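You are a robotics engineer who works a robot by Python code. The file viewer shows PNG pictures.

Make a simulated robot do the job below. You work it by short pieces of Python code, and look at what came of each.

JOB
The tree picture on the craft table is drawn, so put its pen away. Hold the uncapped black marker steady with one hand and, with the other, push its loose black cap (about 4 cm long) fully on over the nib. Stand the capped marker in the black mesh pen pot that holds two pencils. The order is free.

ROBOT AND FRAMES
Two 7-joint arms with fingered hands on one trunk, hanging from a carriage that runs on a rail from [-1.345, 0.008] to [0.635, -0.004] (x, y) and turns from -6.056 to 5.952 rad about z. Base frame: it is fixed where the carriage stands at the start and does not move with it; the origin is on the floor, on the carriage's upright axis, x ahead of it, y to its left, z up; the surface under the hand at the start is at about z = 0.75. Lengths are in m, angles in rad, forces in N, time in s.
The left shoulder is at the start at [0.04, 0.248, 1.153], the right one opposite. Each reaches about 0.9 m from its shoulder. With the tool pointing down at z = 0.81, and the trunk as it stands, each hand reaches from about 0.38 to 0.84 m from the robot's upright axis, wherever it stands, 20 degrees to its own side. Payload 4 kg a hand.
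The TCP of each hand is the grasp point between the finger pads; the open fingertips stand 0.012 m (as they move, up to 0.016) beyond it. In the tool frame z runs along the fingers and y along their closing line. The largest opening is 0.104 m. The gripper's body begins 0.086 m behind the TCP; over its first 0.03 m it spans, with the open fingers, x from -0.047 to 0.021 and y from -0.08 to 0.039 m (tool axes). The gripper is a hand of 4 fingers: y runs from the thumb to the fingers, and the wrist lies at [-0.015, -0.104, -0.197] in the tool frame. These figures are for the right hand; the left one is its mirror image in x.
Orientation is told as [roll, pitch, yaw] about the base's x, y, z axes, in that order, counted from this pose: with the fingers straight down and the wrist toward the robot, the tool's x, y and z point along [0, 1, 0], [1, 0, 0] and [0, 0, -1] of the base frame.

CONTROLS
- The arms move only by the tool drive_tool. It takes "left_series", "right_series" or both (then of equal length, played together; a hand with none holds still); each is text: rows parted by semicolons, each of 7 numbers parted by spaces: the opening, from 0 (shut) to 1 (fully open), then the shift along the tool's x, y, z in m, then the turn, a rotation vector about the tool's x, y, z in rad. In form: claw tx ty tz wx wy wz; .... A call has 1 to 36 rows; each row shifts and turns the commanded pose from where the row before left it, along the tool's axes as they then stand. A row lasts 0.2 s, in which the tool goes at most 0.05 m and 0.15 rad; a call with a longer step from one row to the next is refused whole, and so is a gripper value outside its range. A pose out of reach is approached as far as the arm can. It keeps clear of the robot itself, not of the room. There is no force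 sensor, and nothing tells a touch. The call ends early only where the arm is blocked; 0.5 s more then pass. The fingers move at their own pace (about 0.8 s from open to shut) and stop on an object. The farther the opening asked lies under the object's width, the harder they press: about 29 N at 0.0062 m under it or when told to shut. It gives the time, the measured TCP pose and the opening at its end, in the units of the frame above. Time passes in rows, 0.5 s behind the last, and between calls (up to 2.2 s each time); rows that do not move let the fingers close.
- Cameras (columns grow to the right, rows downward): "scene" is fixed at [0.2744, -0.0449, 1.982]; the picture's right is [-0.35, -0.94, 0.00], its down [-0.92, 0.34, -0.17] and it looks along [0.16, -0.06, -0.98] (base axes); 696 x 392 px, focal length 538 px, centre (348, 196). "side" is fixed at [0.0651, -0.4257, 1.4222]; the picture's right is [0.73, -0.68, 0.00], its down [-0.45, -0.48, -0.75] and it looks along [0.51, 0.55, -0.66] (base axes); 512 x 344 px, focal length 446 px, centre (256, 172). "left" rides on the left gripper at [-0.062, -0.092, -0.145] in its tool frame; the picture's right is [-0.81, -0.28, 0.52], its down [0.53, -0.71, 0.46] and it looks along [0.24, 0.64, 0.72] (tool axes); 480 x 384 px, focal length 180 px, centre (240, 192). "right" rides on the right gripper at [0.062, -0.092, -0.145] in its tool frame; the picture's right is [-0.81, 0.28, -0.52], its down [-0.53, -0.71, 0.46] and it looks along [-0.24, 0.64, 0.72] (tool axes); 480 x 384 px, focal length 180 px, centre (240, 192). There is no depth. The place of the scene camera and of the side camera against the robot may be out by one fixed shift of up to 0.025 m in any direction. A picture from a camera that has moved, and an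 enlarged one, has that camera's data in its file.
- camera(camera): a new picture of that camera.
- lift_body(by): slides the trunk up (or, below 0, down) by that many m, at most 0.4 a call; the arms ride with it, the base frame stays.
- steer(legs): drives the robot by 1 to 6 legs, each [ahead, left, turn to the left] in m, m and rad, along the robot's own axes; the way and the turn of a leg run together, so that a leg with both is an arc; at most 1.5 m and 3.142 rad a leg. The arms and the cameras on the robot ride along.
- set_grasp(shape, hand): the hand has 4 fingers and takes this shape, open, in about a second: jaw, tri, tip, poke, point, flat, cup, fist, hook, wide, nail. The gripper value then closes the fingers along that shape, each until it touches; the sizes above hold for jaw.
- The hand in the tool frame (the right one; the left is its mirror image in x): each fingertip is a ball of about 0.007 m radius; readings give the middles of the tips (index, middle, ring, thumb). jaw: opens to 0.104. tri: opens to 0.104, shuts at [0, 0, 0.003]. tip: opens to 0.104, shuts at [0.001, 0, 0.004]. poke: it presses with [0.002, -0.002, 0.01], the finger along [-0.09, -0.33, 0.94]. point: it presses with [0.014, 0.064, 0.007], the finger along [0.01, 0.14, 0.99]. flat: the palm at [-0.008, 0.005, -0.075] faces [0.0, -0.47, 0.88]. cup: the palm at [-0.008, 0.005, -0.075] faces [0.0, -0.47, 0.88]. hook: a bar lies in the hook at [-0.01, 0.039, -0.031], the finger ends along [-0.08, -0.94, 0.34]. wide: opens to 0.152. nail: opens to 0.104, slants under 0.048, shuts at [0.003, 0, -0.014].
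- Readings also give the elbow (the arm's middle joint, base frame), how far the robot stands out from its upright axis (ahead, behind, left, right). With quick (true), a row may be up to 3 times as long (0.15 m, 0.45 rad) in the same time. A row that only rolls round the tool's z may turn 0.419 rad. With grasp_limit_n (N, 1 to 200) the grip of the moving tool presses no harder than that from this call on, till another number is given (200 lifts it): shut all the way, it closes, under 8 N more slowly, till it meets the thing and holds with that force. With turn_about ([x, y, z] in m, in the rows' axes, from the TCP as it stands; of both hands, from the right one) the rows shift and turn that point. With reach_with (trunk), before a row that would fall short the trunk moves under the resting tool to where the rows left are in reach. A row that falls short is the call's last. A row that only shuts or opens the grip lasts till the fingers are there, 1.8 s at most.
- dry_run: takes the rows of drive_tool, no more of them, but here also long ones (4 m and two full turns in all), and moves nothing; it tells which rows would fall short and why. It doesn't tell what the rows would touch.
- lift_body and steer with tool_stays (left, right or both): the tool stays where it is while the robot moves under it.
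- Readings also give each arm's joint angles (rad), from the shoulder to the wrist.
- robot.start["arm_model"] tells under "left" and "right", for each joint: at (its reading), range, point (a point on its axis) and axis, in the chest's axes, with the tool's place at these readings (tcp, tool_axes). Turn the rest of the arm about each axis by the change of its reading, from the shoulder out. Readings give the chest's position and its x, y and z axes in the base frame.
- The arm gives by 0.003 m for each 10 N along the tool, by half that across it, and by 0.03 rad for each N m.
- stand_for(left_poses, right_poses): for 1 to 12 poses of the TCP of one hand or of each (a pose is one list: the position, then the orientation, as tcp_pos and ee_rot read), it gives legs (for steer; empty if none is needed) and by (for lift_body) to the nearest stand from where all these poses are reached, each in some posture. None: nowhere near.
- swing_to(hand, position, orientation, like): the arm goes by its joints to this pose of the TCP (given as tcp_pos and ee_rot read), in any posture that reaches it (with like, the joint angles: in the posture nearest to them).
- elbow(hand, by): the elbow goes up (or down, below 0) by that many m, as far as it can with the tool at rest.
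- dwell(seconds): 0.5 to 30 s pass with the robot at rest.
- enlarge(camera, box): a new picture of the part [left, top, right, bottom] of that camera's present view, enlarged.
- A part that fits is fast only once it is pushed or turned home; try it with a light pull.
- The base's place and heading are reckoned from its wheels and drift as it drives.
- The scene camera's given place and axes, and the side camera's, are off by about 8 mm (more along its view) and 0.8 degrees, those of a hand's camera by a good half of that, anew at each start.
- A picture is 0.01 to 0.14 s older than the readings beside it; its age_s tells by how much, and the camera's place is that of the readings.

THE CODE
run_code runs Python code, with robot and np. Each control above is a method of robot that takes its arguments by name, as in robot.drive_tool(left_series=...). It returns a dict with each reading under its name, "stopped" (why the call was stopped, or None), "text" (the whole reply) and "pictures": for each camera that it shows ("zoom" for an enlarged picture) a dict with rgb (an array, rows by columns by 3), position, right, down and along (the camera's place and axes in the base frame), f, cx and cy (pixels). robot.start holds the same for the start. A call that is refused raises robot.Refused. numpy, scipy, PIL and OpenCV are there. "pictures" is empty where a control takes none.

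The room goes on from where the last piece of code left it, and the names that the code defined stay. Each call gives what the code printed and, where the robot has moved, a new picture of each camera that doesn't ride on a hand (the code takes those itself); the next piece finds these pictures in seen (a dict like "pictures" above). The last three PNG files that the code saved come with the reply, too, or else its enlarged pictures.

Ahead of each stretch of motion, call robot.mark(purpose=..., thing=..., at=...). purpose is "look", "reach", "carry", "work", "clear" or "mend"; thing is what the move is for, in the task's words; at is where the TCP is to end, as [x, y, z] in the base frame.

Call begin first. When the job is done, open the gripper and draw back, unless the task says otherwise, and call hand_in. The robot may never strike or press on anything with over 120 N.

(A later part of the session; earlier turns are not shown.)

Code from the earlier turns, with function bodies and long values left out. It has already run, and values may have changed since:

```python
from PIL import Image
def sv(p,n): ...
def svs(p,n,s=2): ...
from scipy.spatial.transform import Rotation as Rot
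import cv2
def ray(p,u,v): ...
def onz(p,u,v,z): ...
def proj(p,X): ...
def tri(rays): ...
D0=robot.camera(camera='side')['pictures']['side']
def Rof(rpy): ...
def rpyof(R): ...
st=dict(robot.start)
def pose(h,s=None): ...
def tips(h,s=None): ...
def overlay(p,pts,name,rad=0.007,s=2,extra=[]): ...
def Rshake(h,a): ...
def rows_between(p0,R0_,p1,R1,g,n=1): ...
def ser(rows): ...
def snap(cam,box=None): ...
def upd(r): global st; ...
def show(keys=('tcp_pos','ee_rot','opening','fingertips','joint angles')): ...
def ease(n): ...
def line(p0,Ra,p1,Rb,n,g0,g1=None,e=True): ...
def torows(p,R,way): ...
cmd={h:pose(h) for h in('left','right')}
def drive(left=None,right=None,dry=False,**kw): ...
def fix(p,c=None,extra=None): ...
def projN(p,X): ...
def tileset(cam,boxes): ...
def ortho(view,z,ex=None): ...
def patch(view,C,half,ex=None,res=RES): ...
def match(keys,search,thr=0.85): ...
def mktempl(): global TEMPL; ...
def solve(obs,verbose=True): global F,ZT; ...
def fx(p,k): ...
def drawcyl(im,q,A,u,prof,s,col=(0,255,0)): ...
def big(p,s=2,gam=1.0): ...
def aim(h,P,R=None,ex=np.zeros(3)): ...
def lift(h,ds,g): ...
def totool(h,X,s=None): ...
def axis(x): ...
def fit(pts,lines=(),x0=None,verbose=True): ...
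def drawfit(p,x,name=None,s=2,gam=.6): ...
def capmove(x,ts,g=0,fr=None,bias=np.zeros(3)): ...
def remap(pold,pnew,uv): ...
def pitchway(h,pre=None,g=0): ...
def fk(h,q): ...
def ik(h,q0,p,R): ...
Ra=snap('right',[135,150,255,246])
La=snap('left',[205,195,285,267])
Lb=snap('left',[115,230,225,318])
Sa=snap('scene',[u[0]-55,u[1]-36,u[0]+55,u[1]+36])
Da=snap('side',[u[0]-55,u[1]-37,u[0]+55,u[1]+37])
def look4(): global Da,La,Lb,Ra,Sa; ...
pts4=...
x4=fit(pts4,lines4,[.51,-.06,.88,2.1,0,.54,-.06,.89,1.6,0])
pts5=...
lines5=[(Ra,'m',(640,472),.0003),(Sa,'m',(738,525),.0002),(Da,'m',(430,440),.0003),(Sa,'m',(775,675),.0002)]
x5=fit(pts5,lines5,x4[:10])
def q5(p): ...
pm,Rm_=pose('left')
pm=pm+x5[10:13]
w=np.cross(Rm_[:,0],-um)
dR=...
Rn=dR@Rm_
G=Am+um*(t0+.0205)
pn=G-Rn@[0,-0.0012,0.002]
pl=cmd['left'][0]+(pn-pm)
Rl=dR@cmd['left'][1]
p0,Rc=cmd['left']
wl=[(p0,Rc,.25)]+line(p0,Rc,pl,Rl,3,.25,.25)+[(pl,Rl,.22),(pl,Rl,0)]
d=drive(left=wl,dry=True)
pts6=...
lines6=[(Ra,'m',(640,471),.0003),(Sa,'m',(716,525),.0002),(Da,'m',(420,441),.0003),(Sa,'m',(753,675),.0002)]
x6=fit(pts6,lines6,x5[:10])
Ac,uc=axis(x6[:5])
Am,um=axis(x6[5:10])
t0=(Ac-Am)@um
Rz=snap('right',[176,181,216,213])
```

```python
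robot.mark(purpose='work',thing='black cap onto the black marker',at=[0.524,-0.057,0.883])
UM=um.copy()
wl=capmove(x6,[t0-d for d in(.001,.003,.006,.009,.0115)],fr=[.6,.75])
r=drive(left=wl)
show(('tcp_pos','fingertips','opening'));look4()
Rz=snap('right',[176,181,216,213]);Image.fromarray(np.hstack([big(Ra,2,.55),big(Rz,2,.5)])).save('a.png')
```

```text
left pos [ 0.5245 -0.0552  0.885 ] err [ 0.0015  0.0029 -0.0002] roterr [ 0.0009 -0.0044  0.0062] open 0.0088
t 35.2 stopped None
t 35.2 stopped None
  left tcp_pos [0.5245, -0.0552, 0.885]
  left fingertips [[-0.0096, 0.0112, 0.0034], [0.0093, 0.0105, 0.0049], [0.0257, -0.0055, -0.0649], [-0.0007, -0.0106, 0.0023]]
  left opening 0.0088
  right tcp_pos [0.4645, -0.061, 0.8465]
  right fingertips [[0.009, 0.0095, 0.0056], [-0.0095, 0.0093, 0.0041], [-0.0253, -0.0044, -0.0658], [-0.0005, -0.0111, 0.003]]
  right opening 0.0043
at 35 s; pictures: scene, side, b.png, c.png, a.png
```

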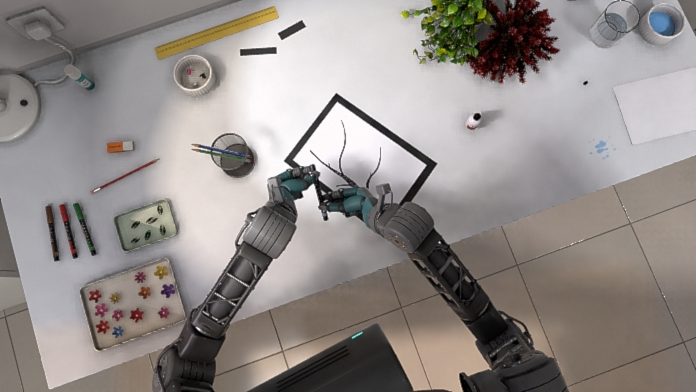

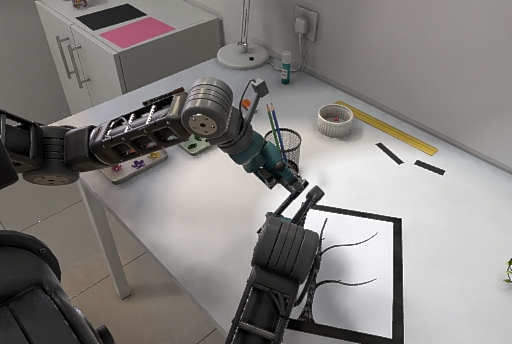

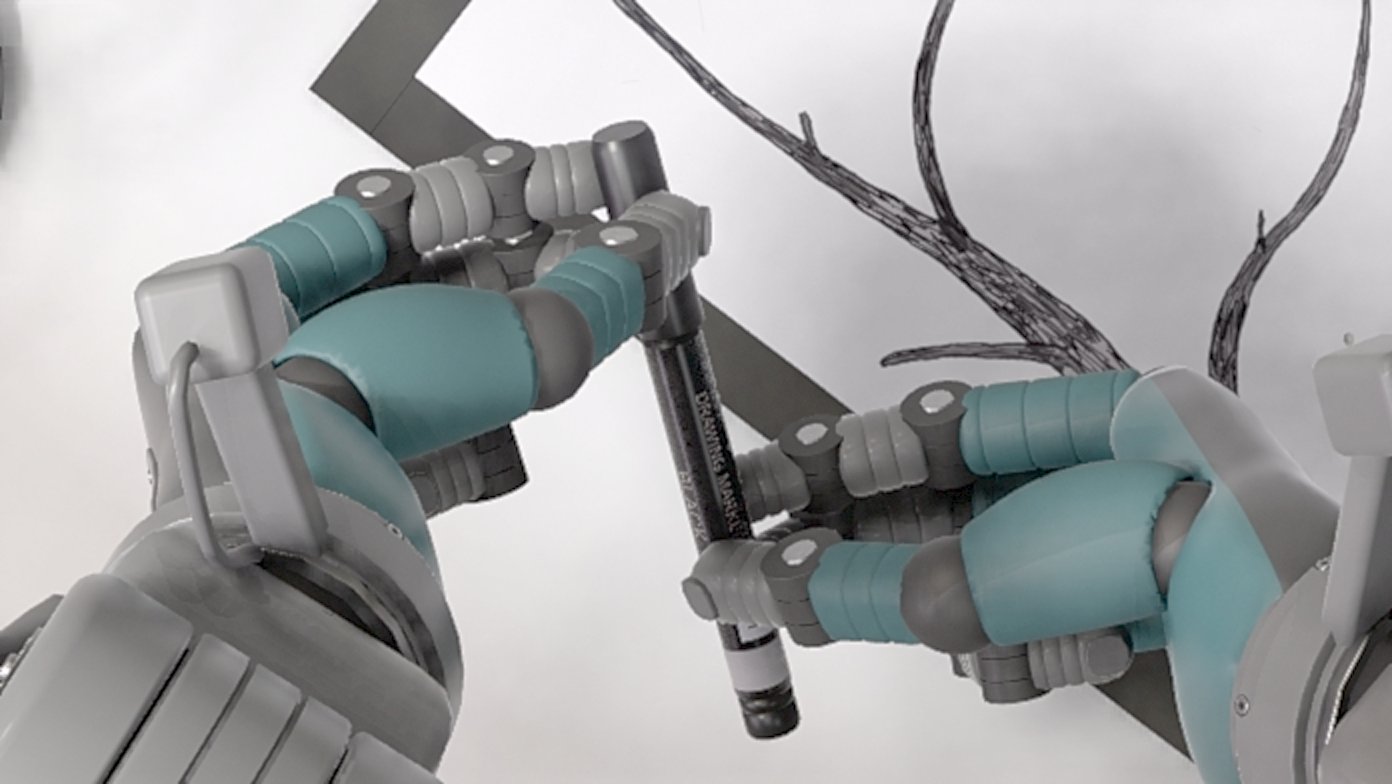

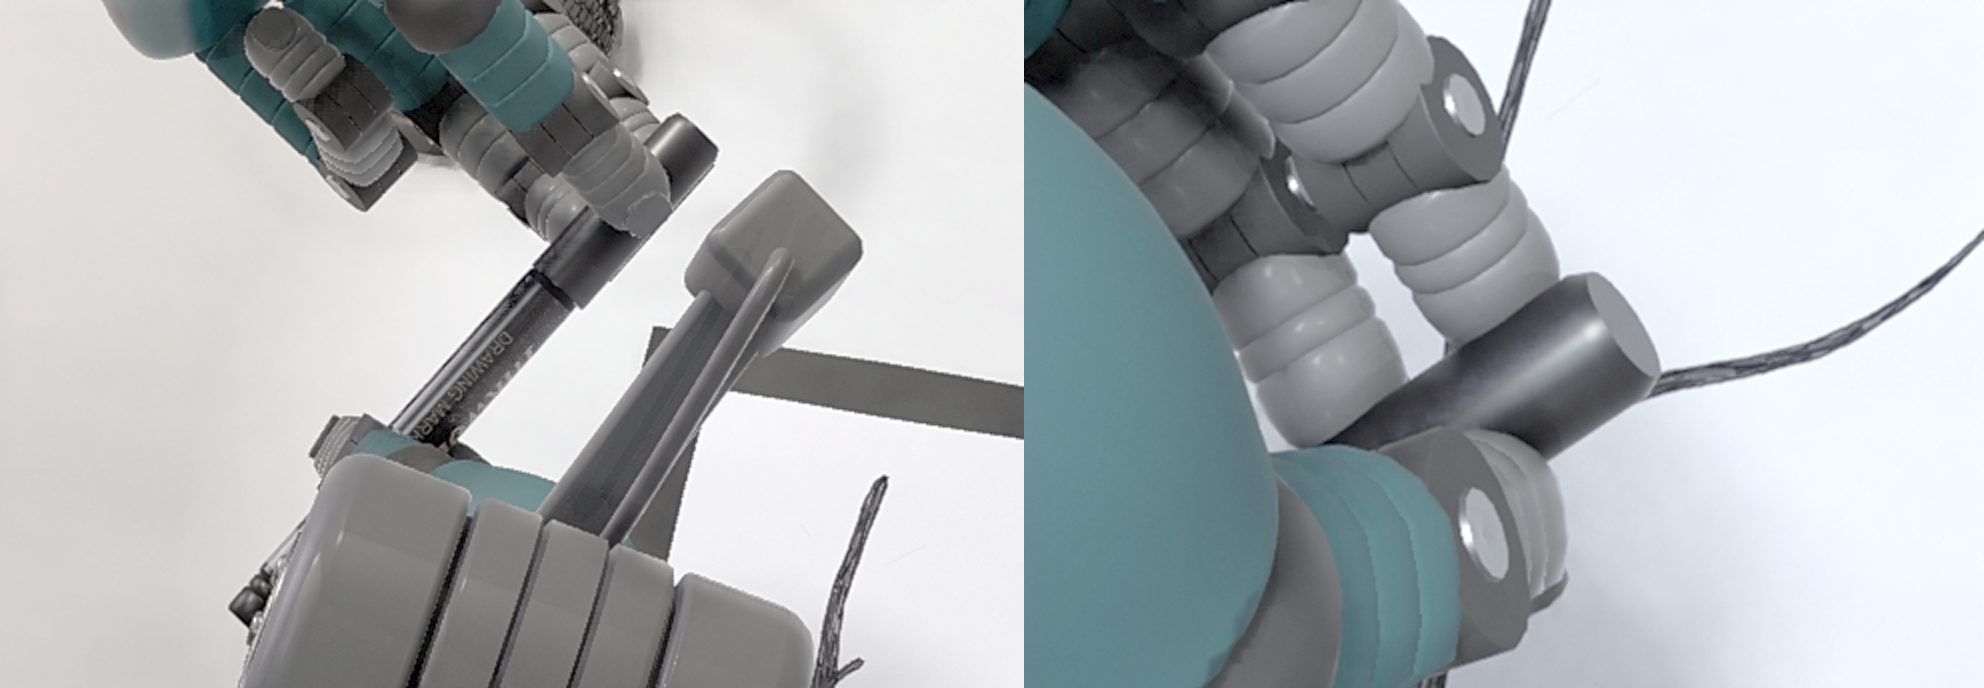

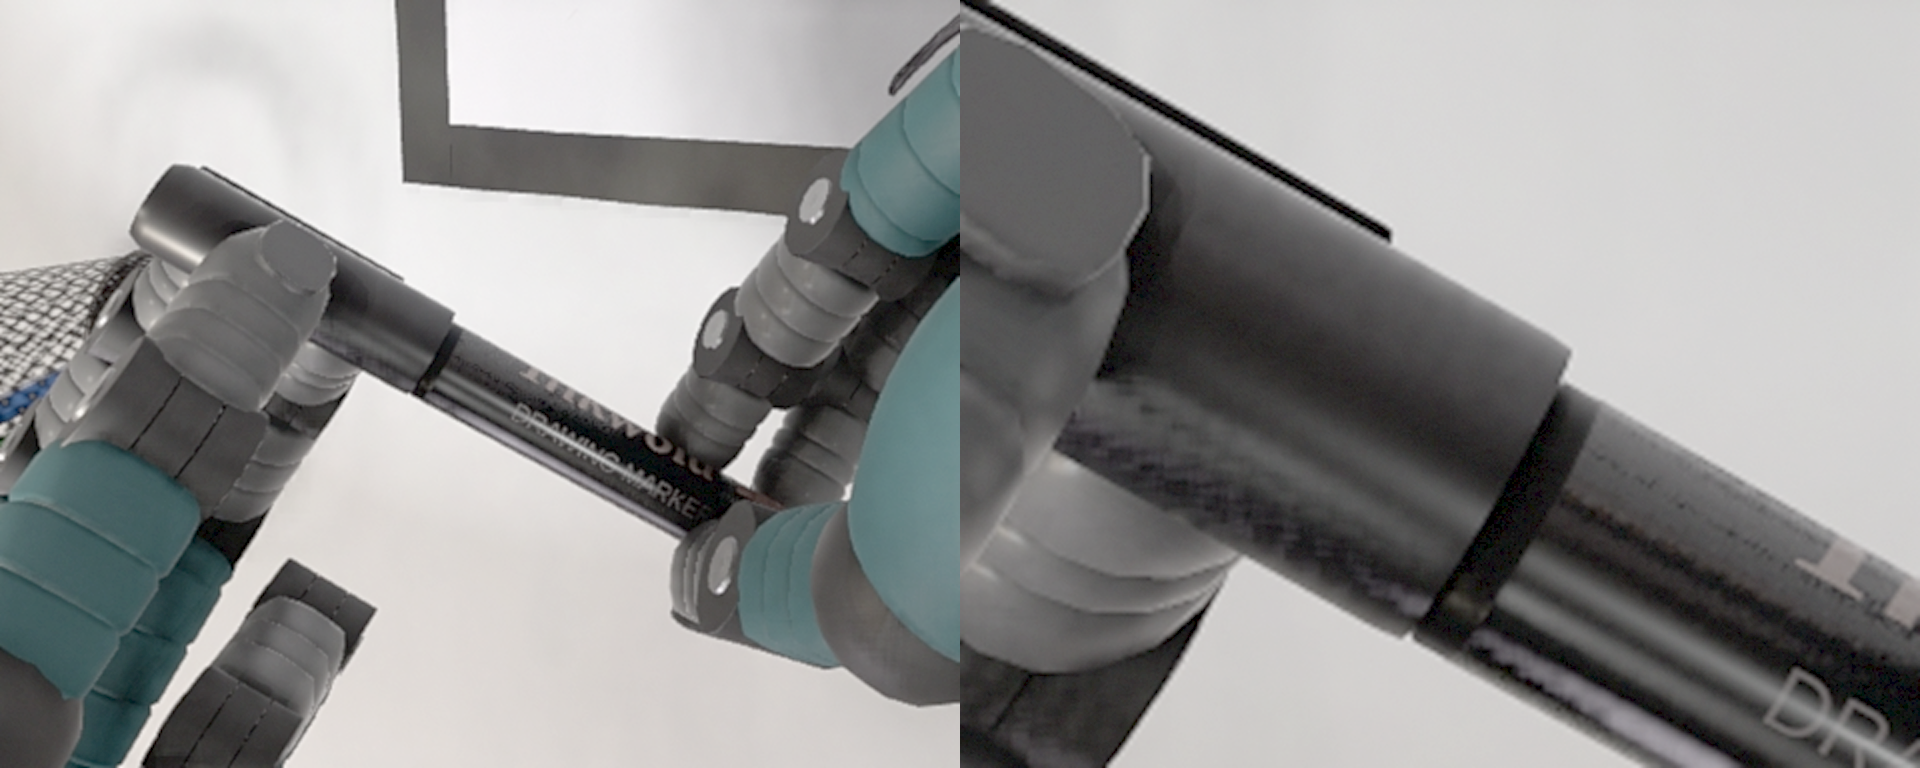

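```python
robot.mark(purpose='clear',thing='black marker (right hand lets go)',at=[0.467,-0.061,0.849])
p0,Rc=cmd['left'];p1,R1_=cmd['right']
wl=[(p0+UM*d,Rc,0) for d in(.003,.006,.006,.006)]
wr=[(p1,R1_,g) for g in(0,0,0,.36)]
r=drive(left=wl,right=wr)
show(('tcp_pos','fingertips','opening'));look4()
Rz=snap('right',[176,181,216,213]);Image.fromarray(np.hstack([big(Ra,2,.55),big(Rz,2,.5)])).save('a.png')
```

```text
left pos [ 0.5282 -0.0582  0.8865] err [-0.      0.0005 -0.0016] roterr [0.0029 0.0009 0.0035] open 0.0087
right pos [ 0.4682 -0.0608  0.8484] err [0.001  0.0012 0.    ] roterr [ 0.0019 -0.0015  0.0001] open 0.0374
t 37.3 stopped None
t 37.3 stopped None
  left tcp_pos [0.5282, -0.0582, 0.8865]
  left fingertips [[-0.0096, 0.0112, 0.0034], [0.0093, 0.0105, 0.0049], [0.0252, -0.004, -0.0667], [0.0001, -0.0112, 0.0024]]
  left opening 0.0087
  right tcp_pos [0.4682, -0.0608, 0.8484]
  right fingertips [[0.0076, 0.0259, 0.0031], [-0.0084, 0.0269, 0.0038], [-0.0258, -0.0066, -0.0562], [0.0001, -0.0272, 0.0029]]
  right opening 0.0374
at 37 s; pictures: scene, side, b.png, c.png, a.png
```

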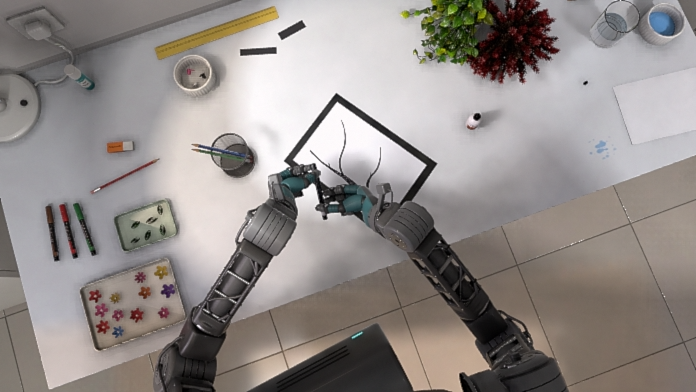

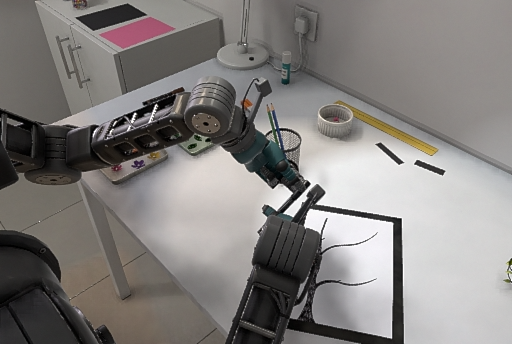

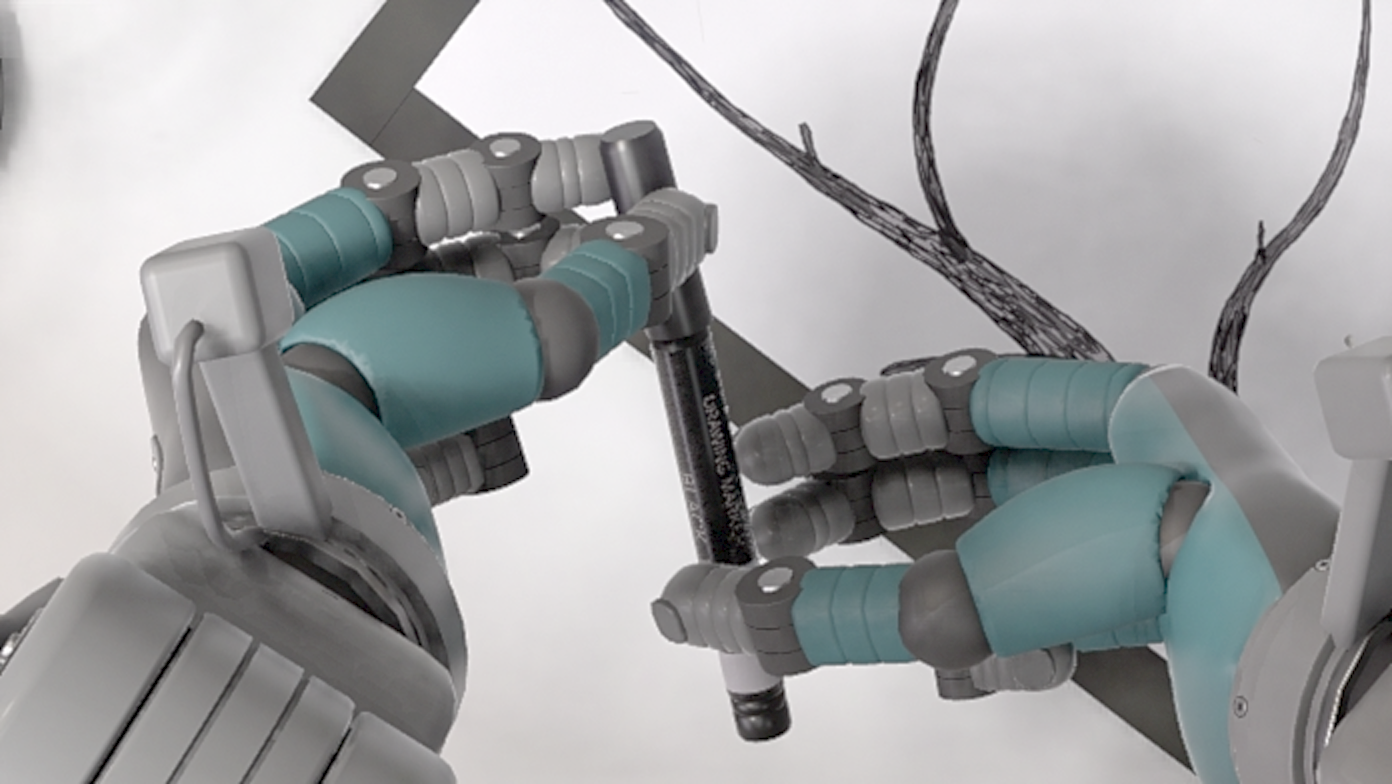

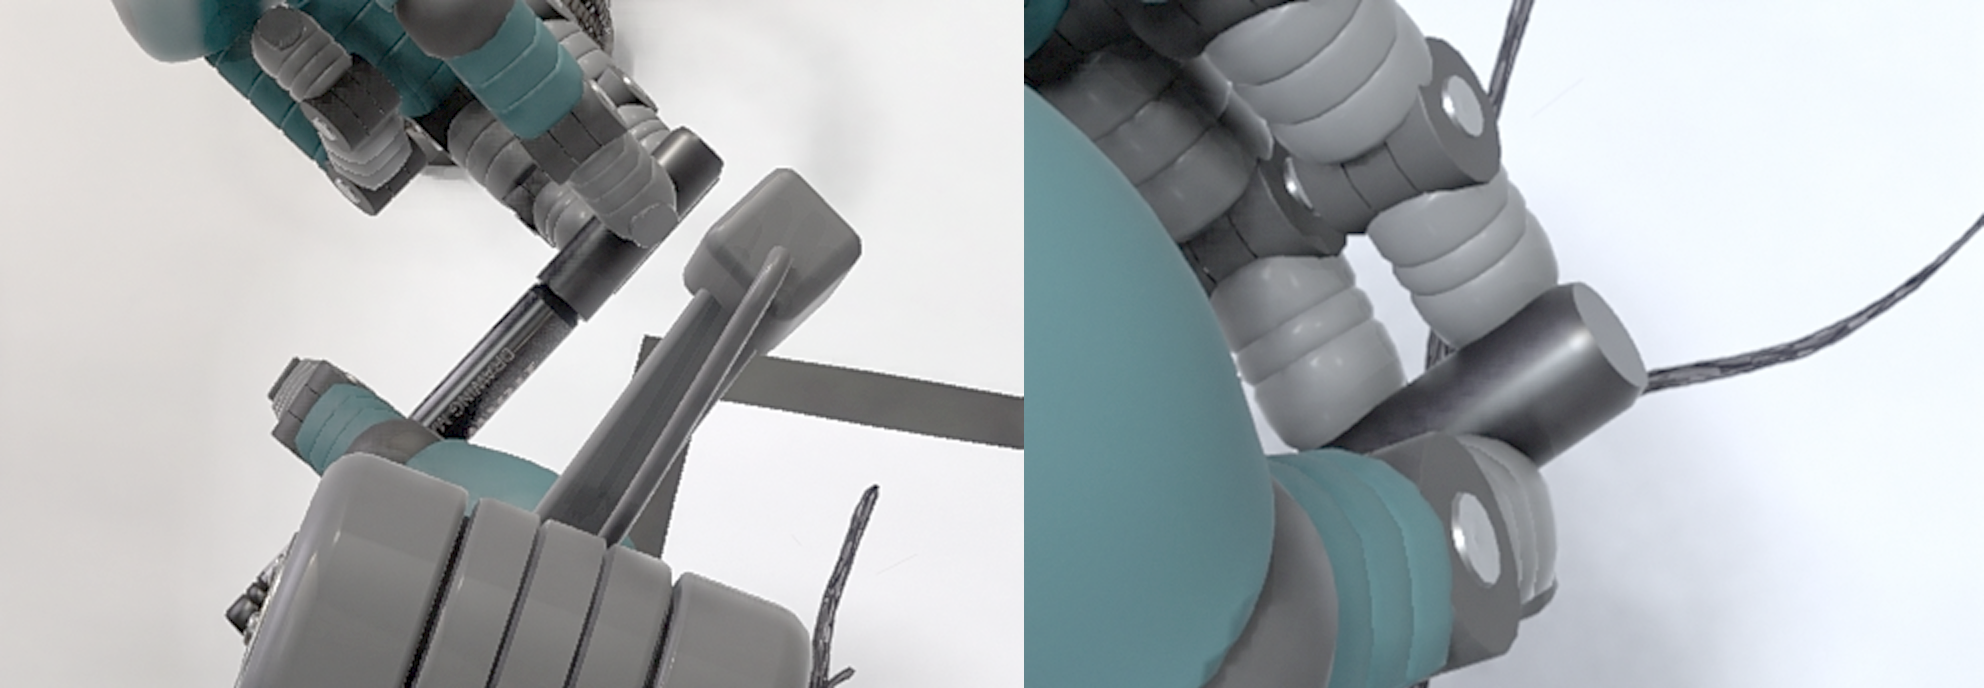

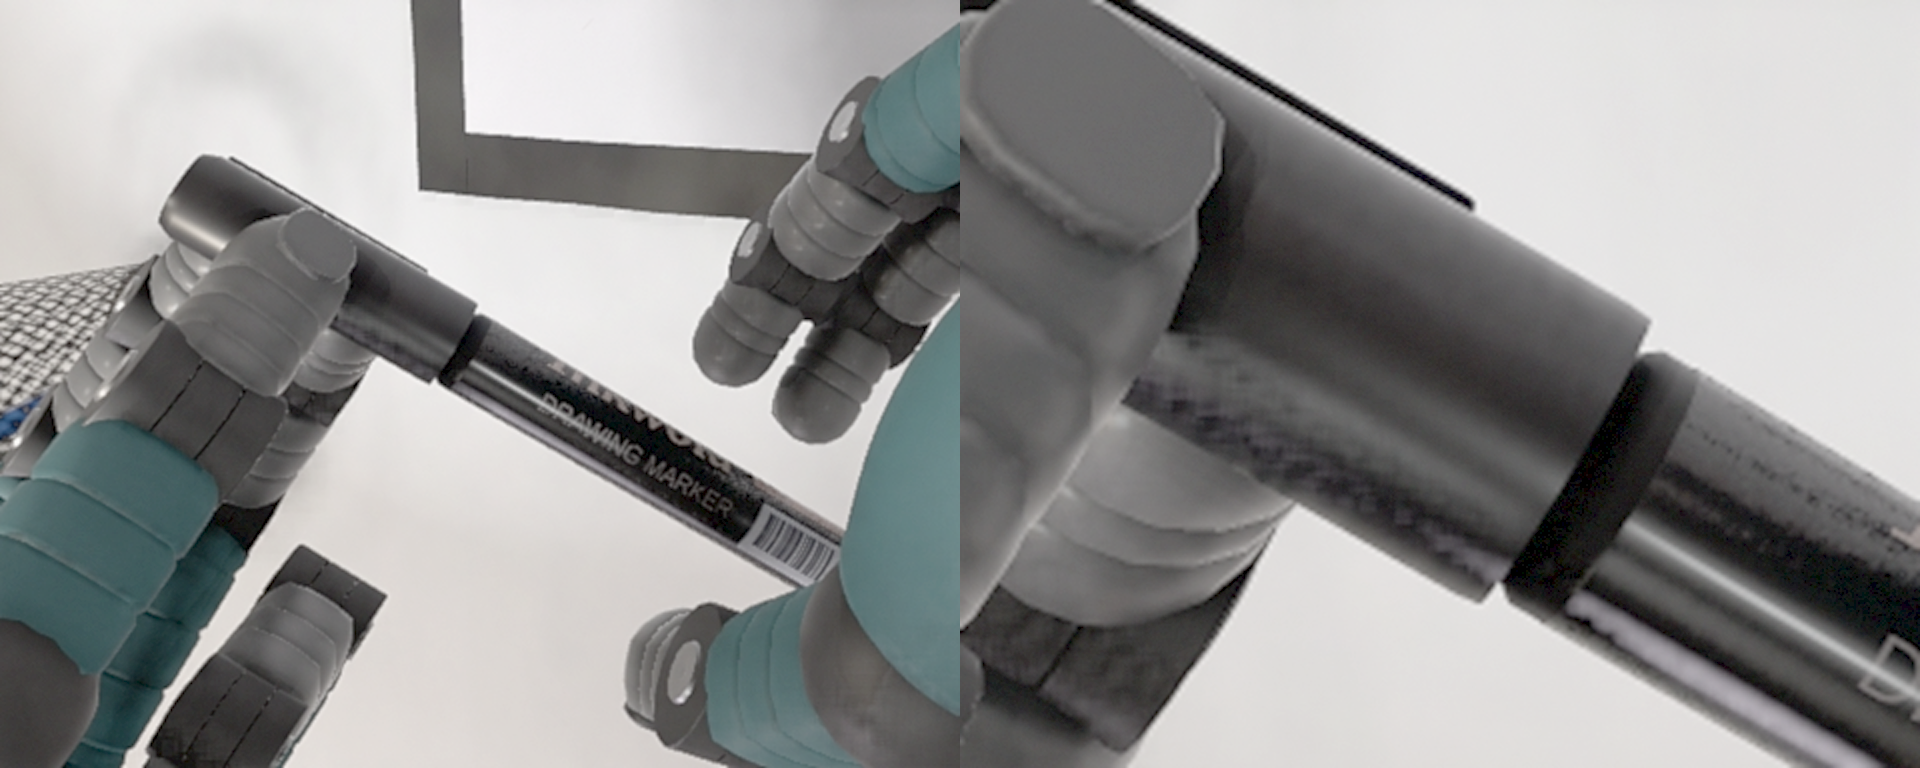

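```python
pts7=[(Ra,'c',.041,(183,190),.00025),(Rz,'c',0,(607,461.5),.0001),(Rz,'m',-.0358,(671,493),.00015),(Sa,'c',.041,(629,131),.0002),(Sa,'c',0,(680,331),.0004),(Sa,'m',-.1205,(764,730),.0004),
      (Da,'c',.041,(704,148),.0003),(Da,'c',0,(560,298),.0002),(Da,'m',-.0358,(553,307),.0003),(La,'c',.041,(587,338),.00015)]
lines7=[(Ra,'m',(815,555),.0002),(Ra,'m',(650,452),.0002),(Sa,'m',(726,555),.0002),(Da,'m',(438,428),.0003),(Sa,'m',(754,685),.0002),(Da,'m',(245,615),.0006)]
x7=fit(pts7,lines7,x6[:10])
Ac,uc=axis(x7[:5]);Am,um=axis(x7[5:10]);t0=(Ac-Am)@um;print('depth',t0,'offset',Ac-Am-um*t0,'uc',uc,'um',um,np.degrees(np.arccos(uc@um)))
print('cap in left tool',totool('left',Ac-x7[10:13]),totool('left',Ac+uc*.041-x7[10:13]),'tail',totool('left',Am-um*.1205-x7[10:13]))
Image.fromarray(np.hstack([drawfit(Ra,x7,gam=.5),drawfit(Rz,x7,gam=.5)])).save('a.png')
Sz=snap('scene',[40,212,92,241]);Image.fromarray(big(Sz,2,.45)).save('b.png')
Dz=snap('side',[160,84,200,111]);u=proj(fix(D0),Ac);Dz2=snap('side',[u[0]-20,u[1]-13,u[0]+20,u[1]+14])
Image.fromarray(np.hstack([big(Dz,2,.45),big(Dz2,2,.45)])).save('c.png')
```

```text
cap [ 0.5096 -0.061   0.8715  1.729  -0.1642] marker [ 0.5378 -0.0648  0.8882  1.535  -0.2247]
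res [ 1.4 -1.8  0.2  0.1  0.3 -1.5 -0.5  1.3  0.  -0.8 -0.4 -1.6 -0.  -2.4  0.1 -0.3 -1.3  1.8  0.1  0.1  0.5  3.4 -0.4  0.1 -0.2 -3.2 -0.1 -1.3  0.5  0.2  1.3
  0.  -0.5 -0.2  0.1  0.3  0.3 -0.7]
cap-marker [-0.0281  0.0037 -0.0167  0.194   0.0605] +- [0.0007 0.0008 0.0011 0.0816 0.0176]
depth -0.03291138125581696 offset [-0.0007 -0.0003  0.0011] uc [ 0.8627 -0.0819  0.499 ] um [ 0.8316 -0.1217  0.5418] 3.7949455285124807
cap in left tool [0.0237 0.0008 0.0052] [-0.0172  0.0029  0.0046] tail [0.1113 0.0034 0.0068]
at 37 s; pictures: a.png, b.png
```

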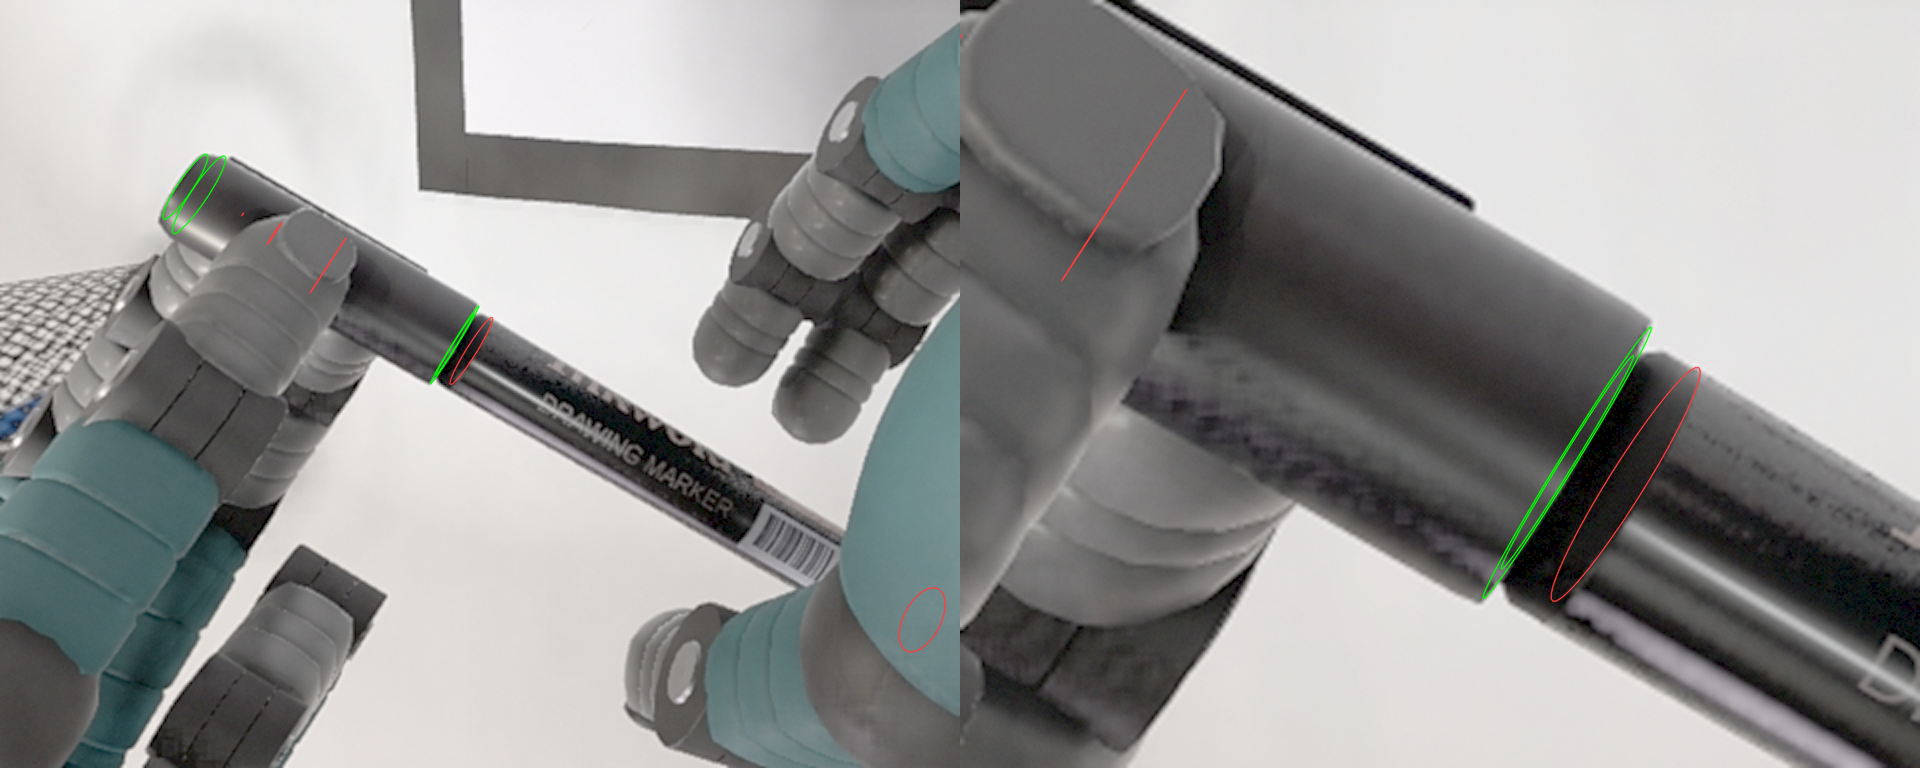

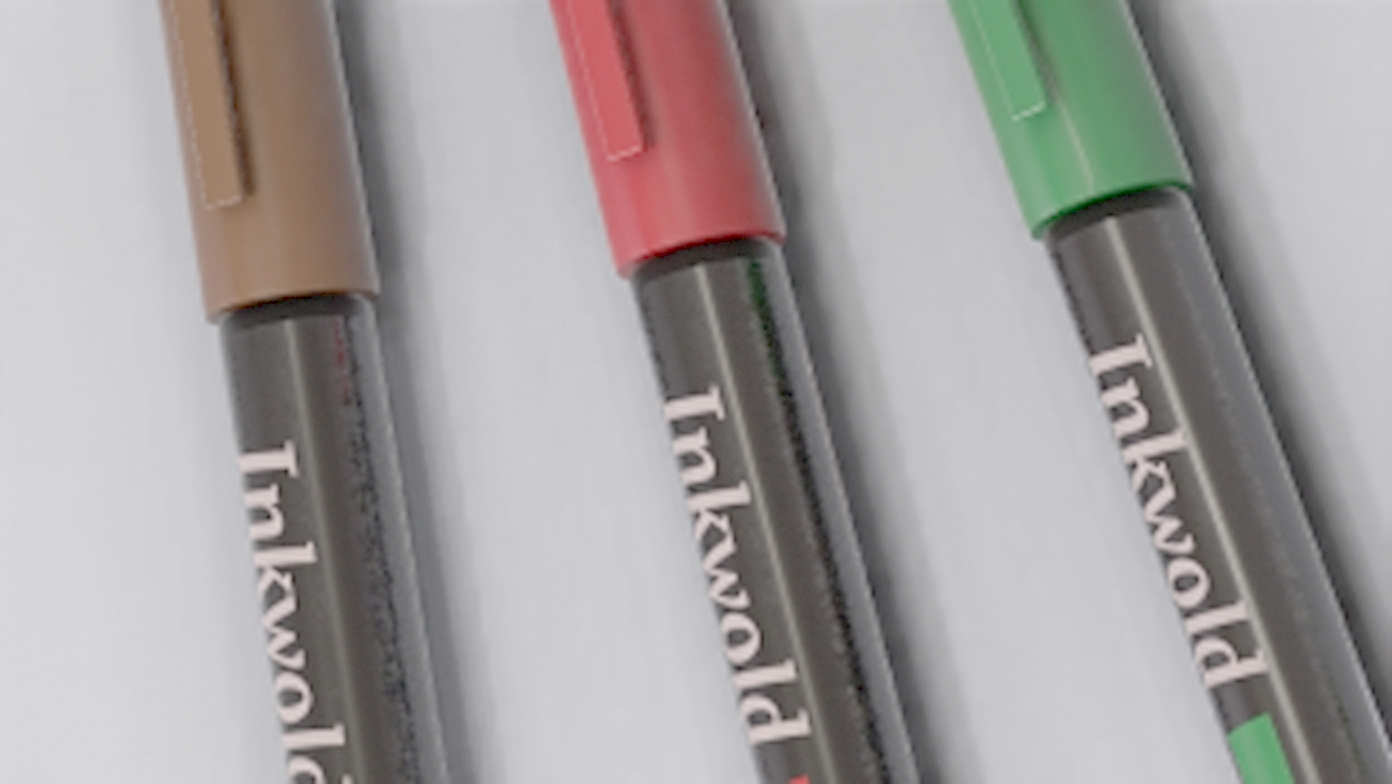

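```python
from scipy.ndimage import map_coordinates
def qx(p,x):
    i=['left','right','side','scene'].index(p['cam']);return fix(p,extra=np.r_[0,0,0,x[10+3*i:13+3*i]])
def edges(p,x,A,u,ts,rad,side,win=0.0014):
    q=qx(p,x);g=cv2.cvtColor(p['rgb'],cv2.COLOR_RGB2GRAY).astype(float);out=[]
    for t in ts:
        X=A+u*t;n=np.cross(u,X-q['position']);n/=np.linalg.norm(n)
        ss=np.linspace(rad-win,rad+win,57);uv=np.array([proj(q,X+side*n*s) for s in ss])
        v=map_coordinates(g,[uv[:,1]-.5,uv[:,0]-.5],order=3,mode='nearest');d=np.gradient(v);k=np.argmax(d)
        w=np.clip(d-0.4*d[k],0,None)*(abs(np.arange(57)-k)<8)
        out.append((t,(w@ss)/w.sum()*side,v[-1]-v[0],uv[k]))
    return out
def outline(p,x,name=None,tc=np.arange(.001,.038,.001),tm=-np.arange(.037,.118,.002)):
    Ac,uc=axis(x[:5]);Am,um=axis(x[5:10]);im=big(p,2,.5);R_={}
    for o,A,u,ts,rad in(('c',Ac,uc,tc,.0062),('m',Am,um,tm,.0055)):
        for side in(1,-1):
            E=[e for e in edges(p,x,A,u,ts,rad,side) if e[2]>45];R_[o,side]=E
            for e in E: cv2.circle(im,(int(e[3][0]*2),int(e[3][1]*2)),2,(255,0,0) if side>0 else (0,255,0),-1)
    if name: Image.fromarray(im).save(name)
    return R_
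def linefit(P):
    P=np.array(P);best=None
    for i in range(len(P)):
        for j in range(i+3,len(P)):
            d=P[j]-P[i];d=d/np.linalg.norm(d);e=abs((P-P[i])@[-d[1],d[0]]);s=(e<.35).sum()
            if best is None or s>best[0]: best=(s,e<.35)
    Q=P[best[1]];d=np.linalg.svd(Q-Q.mean(0))[2][0]
    return round(np.degrees(np.arctan(d[1]/d[0])),2),len(Q),round(float(np.ptp(Q@d)))
def report(p,x,name=None):
    R_=outline(p,x,name)
    print(p['cam'],{k:linefit([e[3] for e in E]) for k,E in R_.items() if len(E)>5})
for p,n in((Ra,'a.png'),(Da,'b.png'),(Sa,'c.png')): report(p,x7,n)
print('earlier, hanging loose')
for p in(pts4[0][0],pts4[7][0],pts4[3][0]): report(p,x4)
```

```text
right {('c', 1): (np.float64(29.68), 10, 52), ('c', -1): (np.float64(30.14), 29, 107), ('m', 1): (np.float64(29.76), 30, 189), ('m', -1): (np.float64(30.89), 32, 199)}
code43:12: RuntimeWarning: invalid value encountered in scalar divide
  out.append((t,(w@ss)/w.sum()*side,v[-1]-v[0],uv[k]))
side {('c', 1): (np.float64(-47.04), 10, 85), ('c', -1): (np.float64(-47.61), 30, 74), ('m', 1): (np.float64(-46.72), 21, 201), ('m', -1): (np.float64(-46.56), 15, 72)}
scene {('c', -1): (np.float64(74.84), 20, 87), ('m', 1): (np.float64(77.75), 26, 163), ('m', -1): (np.float64(78.35), 14, 139)}
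earlier, hanging loose
right {('c', 1): (np.float64(33.47), 7, 23), ('c', -1): (np.float64(34.23), 29, 115), ('m', 1): (np.float64(32.64), 30, 210), ('m', -1): (np.float64(34.38), 34, 204)}
side {('c', 1): (np.float64(-46.3), 7, 85), ('c', -1): (np.float64(-46.86), 29, 72), ('m', 1): (np.float64(-47.97), 8, 171), ('m', -1): (np.float64(-45.39), 9, 47)}
scene {('c', -1): (np.float64(74.5), 28, 90), ('m', 1): (np.float64(76.82), 27, 165), ('m', -1): (np.float64(77.3), 5, 136)}
at 37 s; pictures: a.png, b.png, c.png
```

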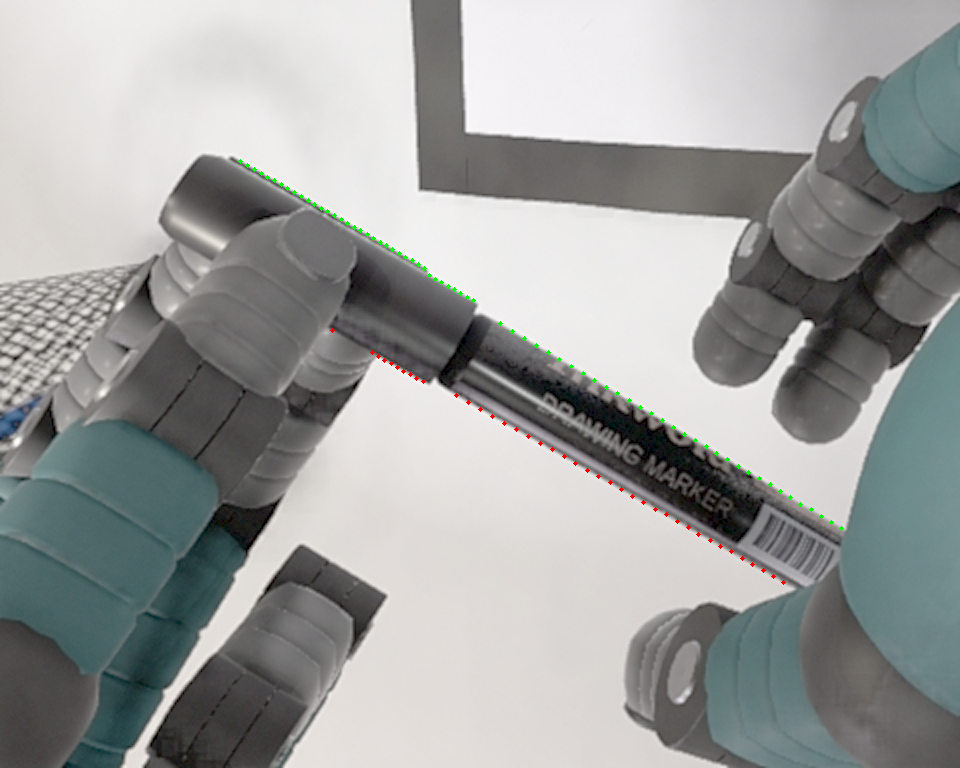

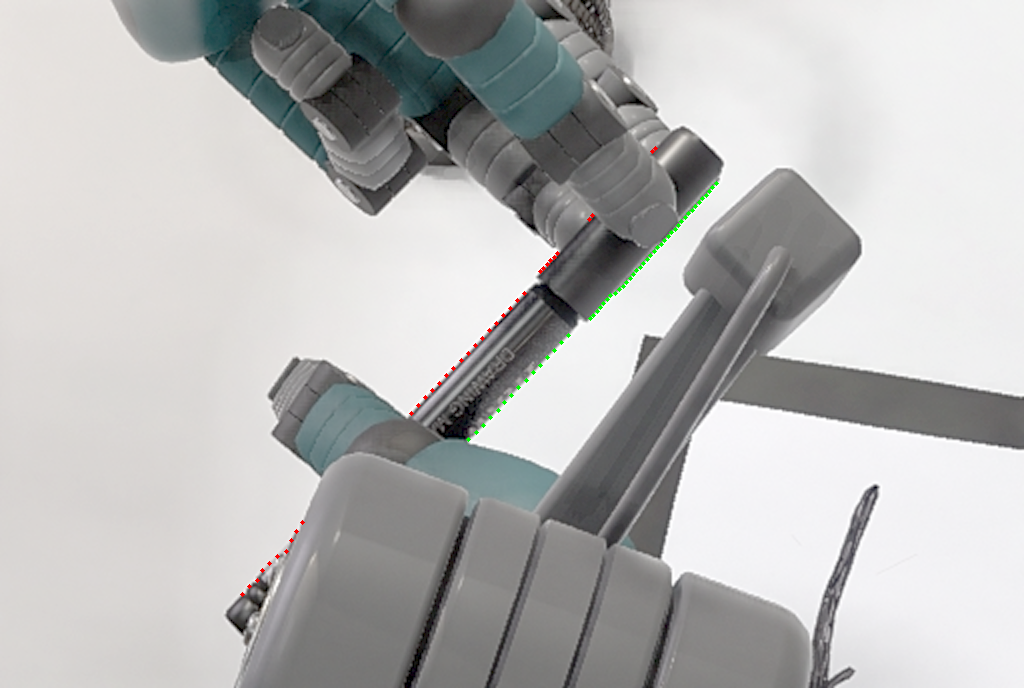

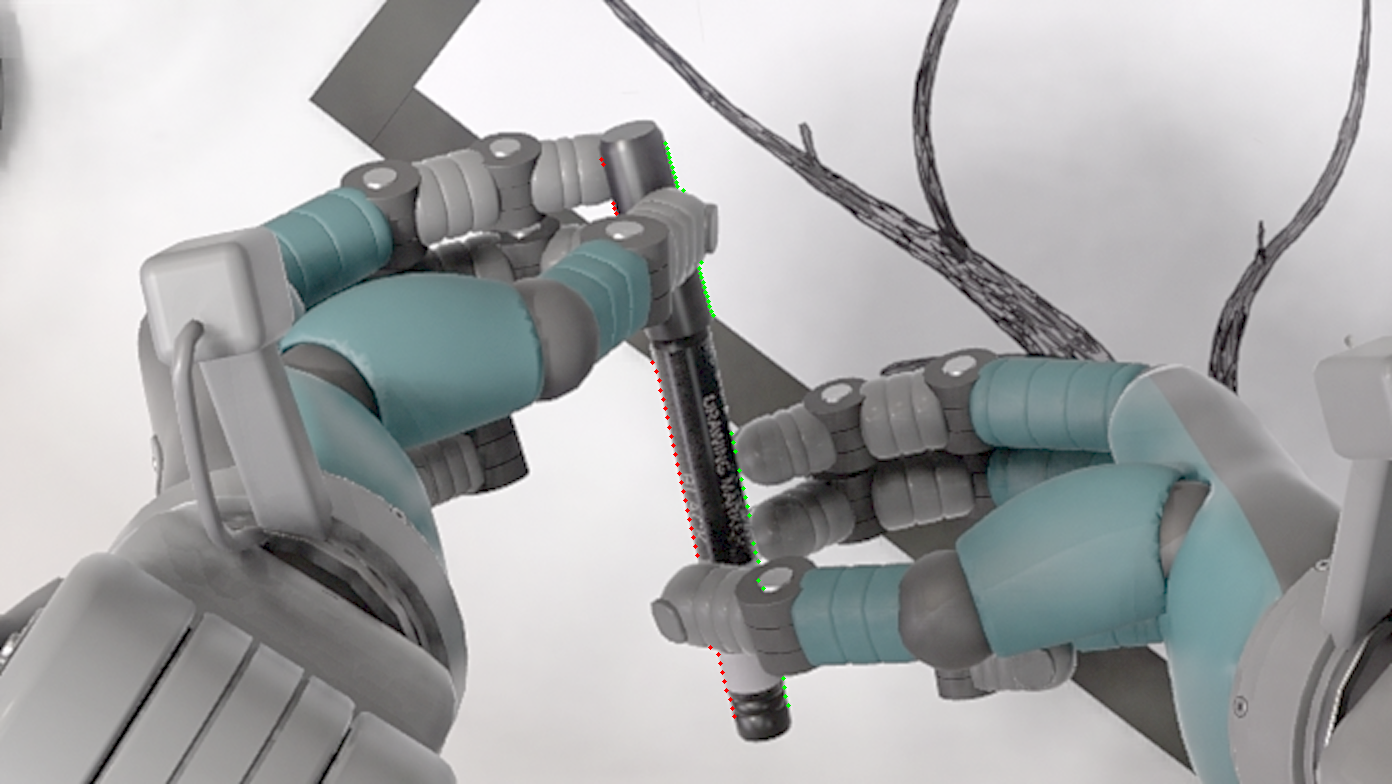

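```python
pm,Rm_=pose('right');pm=pm+x7[13:16]
G=Am+um*((pm-Am)@um);print('t',(pm-Am)@um,'marker in right tool',Rm_.T@(G-pm),Rm_.T@um)
pn=G-Rm_@[0,-0.0012,0.0025];pr=cmd['right'][0]+(pn-pm);Rr=cmd['right'][1];print(pn-pm)
robot.mark(purpose='work',thing='black marker, light pull to try the cap',at=[float(v) for v in pn])
wr=line(*cmd['right'],pr,Rr,2,.36,.22)+[(pr,Rr,0)]
r=drive(right=wr,grasp_limit_n=15)
Rz_a=snap('right',[176,181,216,213]);La_a=snap('left',[205,195,285,267]);sa=dict(st)
p0,Rc=cmd['left'];UM=(um+uc)/np.linalg.norm(um+uc)
r=drive(left=[(p0+UM*d,Rc,0) for d in(.0015,.003)])
show(('tcp_pos','fingertips','opening'));look4()
Rz=snap('right',[176,181,216,213]);Image.fromarray(np.hstack([big(Rz_a,2,.5),big(Rz,2,.5)])).save('c.png')
```

```text
t -0.07984708153208929 marker in right tool [0.0001 0.0023 0.0054] [ 0.9998 -0.0157 -0.0141]
[ 0.0025  0.0011 -0.0036]
right pos [ 0.4718 -0.06    0.8446] err [ 0.0021  0.0009 -0.0001] roterr [ 0.0019 -0.0015  0.0001] open 0.0042
t 39.4 stopped None
left pos [ 0.5324 -0.0571  0.8874] err [ 0.0016  0.0019 -0.0022] roterr [0.0029 0.0009 0.0035] open 0.0088
t 40.3 stopped None
t 40.3 stopped None
  left tcp_pos [0.5324, -0.0571, 0.8874]
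  left fingertips [[-0.0086, 0.0107, 0.0033], [0.0093, 0.0105, 0.0049], [0.0252, -0.004, -0.0667], [0.0011, -0.0105, 0.0024]]
  left opening 0.0088
  right tcp_pos [0.4718, -0.06, 0.8446]
  right fingertips [[0.0092, 0.0067, 0.0042], [-0.0078, 0.0076, 0.0031], [-0.0251, -0.0063, -0.0638], [0.0005, -0.012, 0.0029]]
  right opening 0.0032
at 40 s; pictures: scene, side, a.png, b.png, c.png
```

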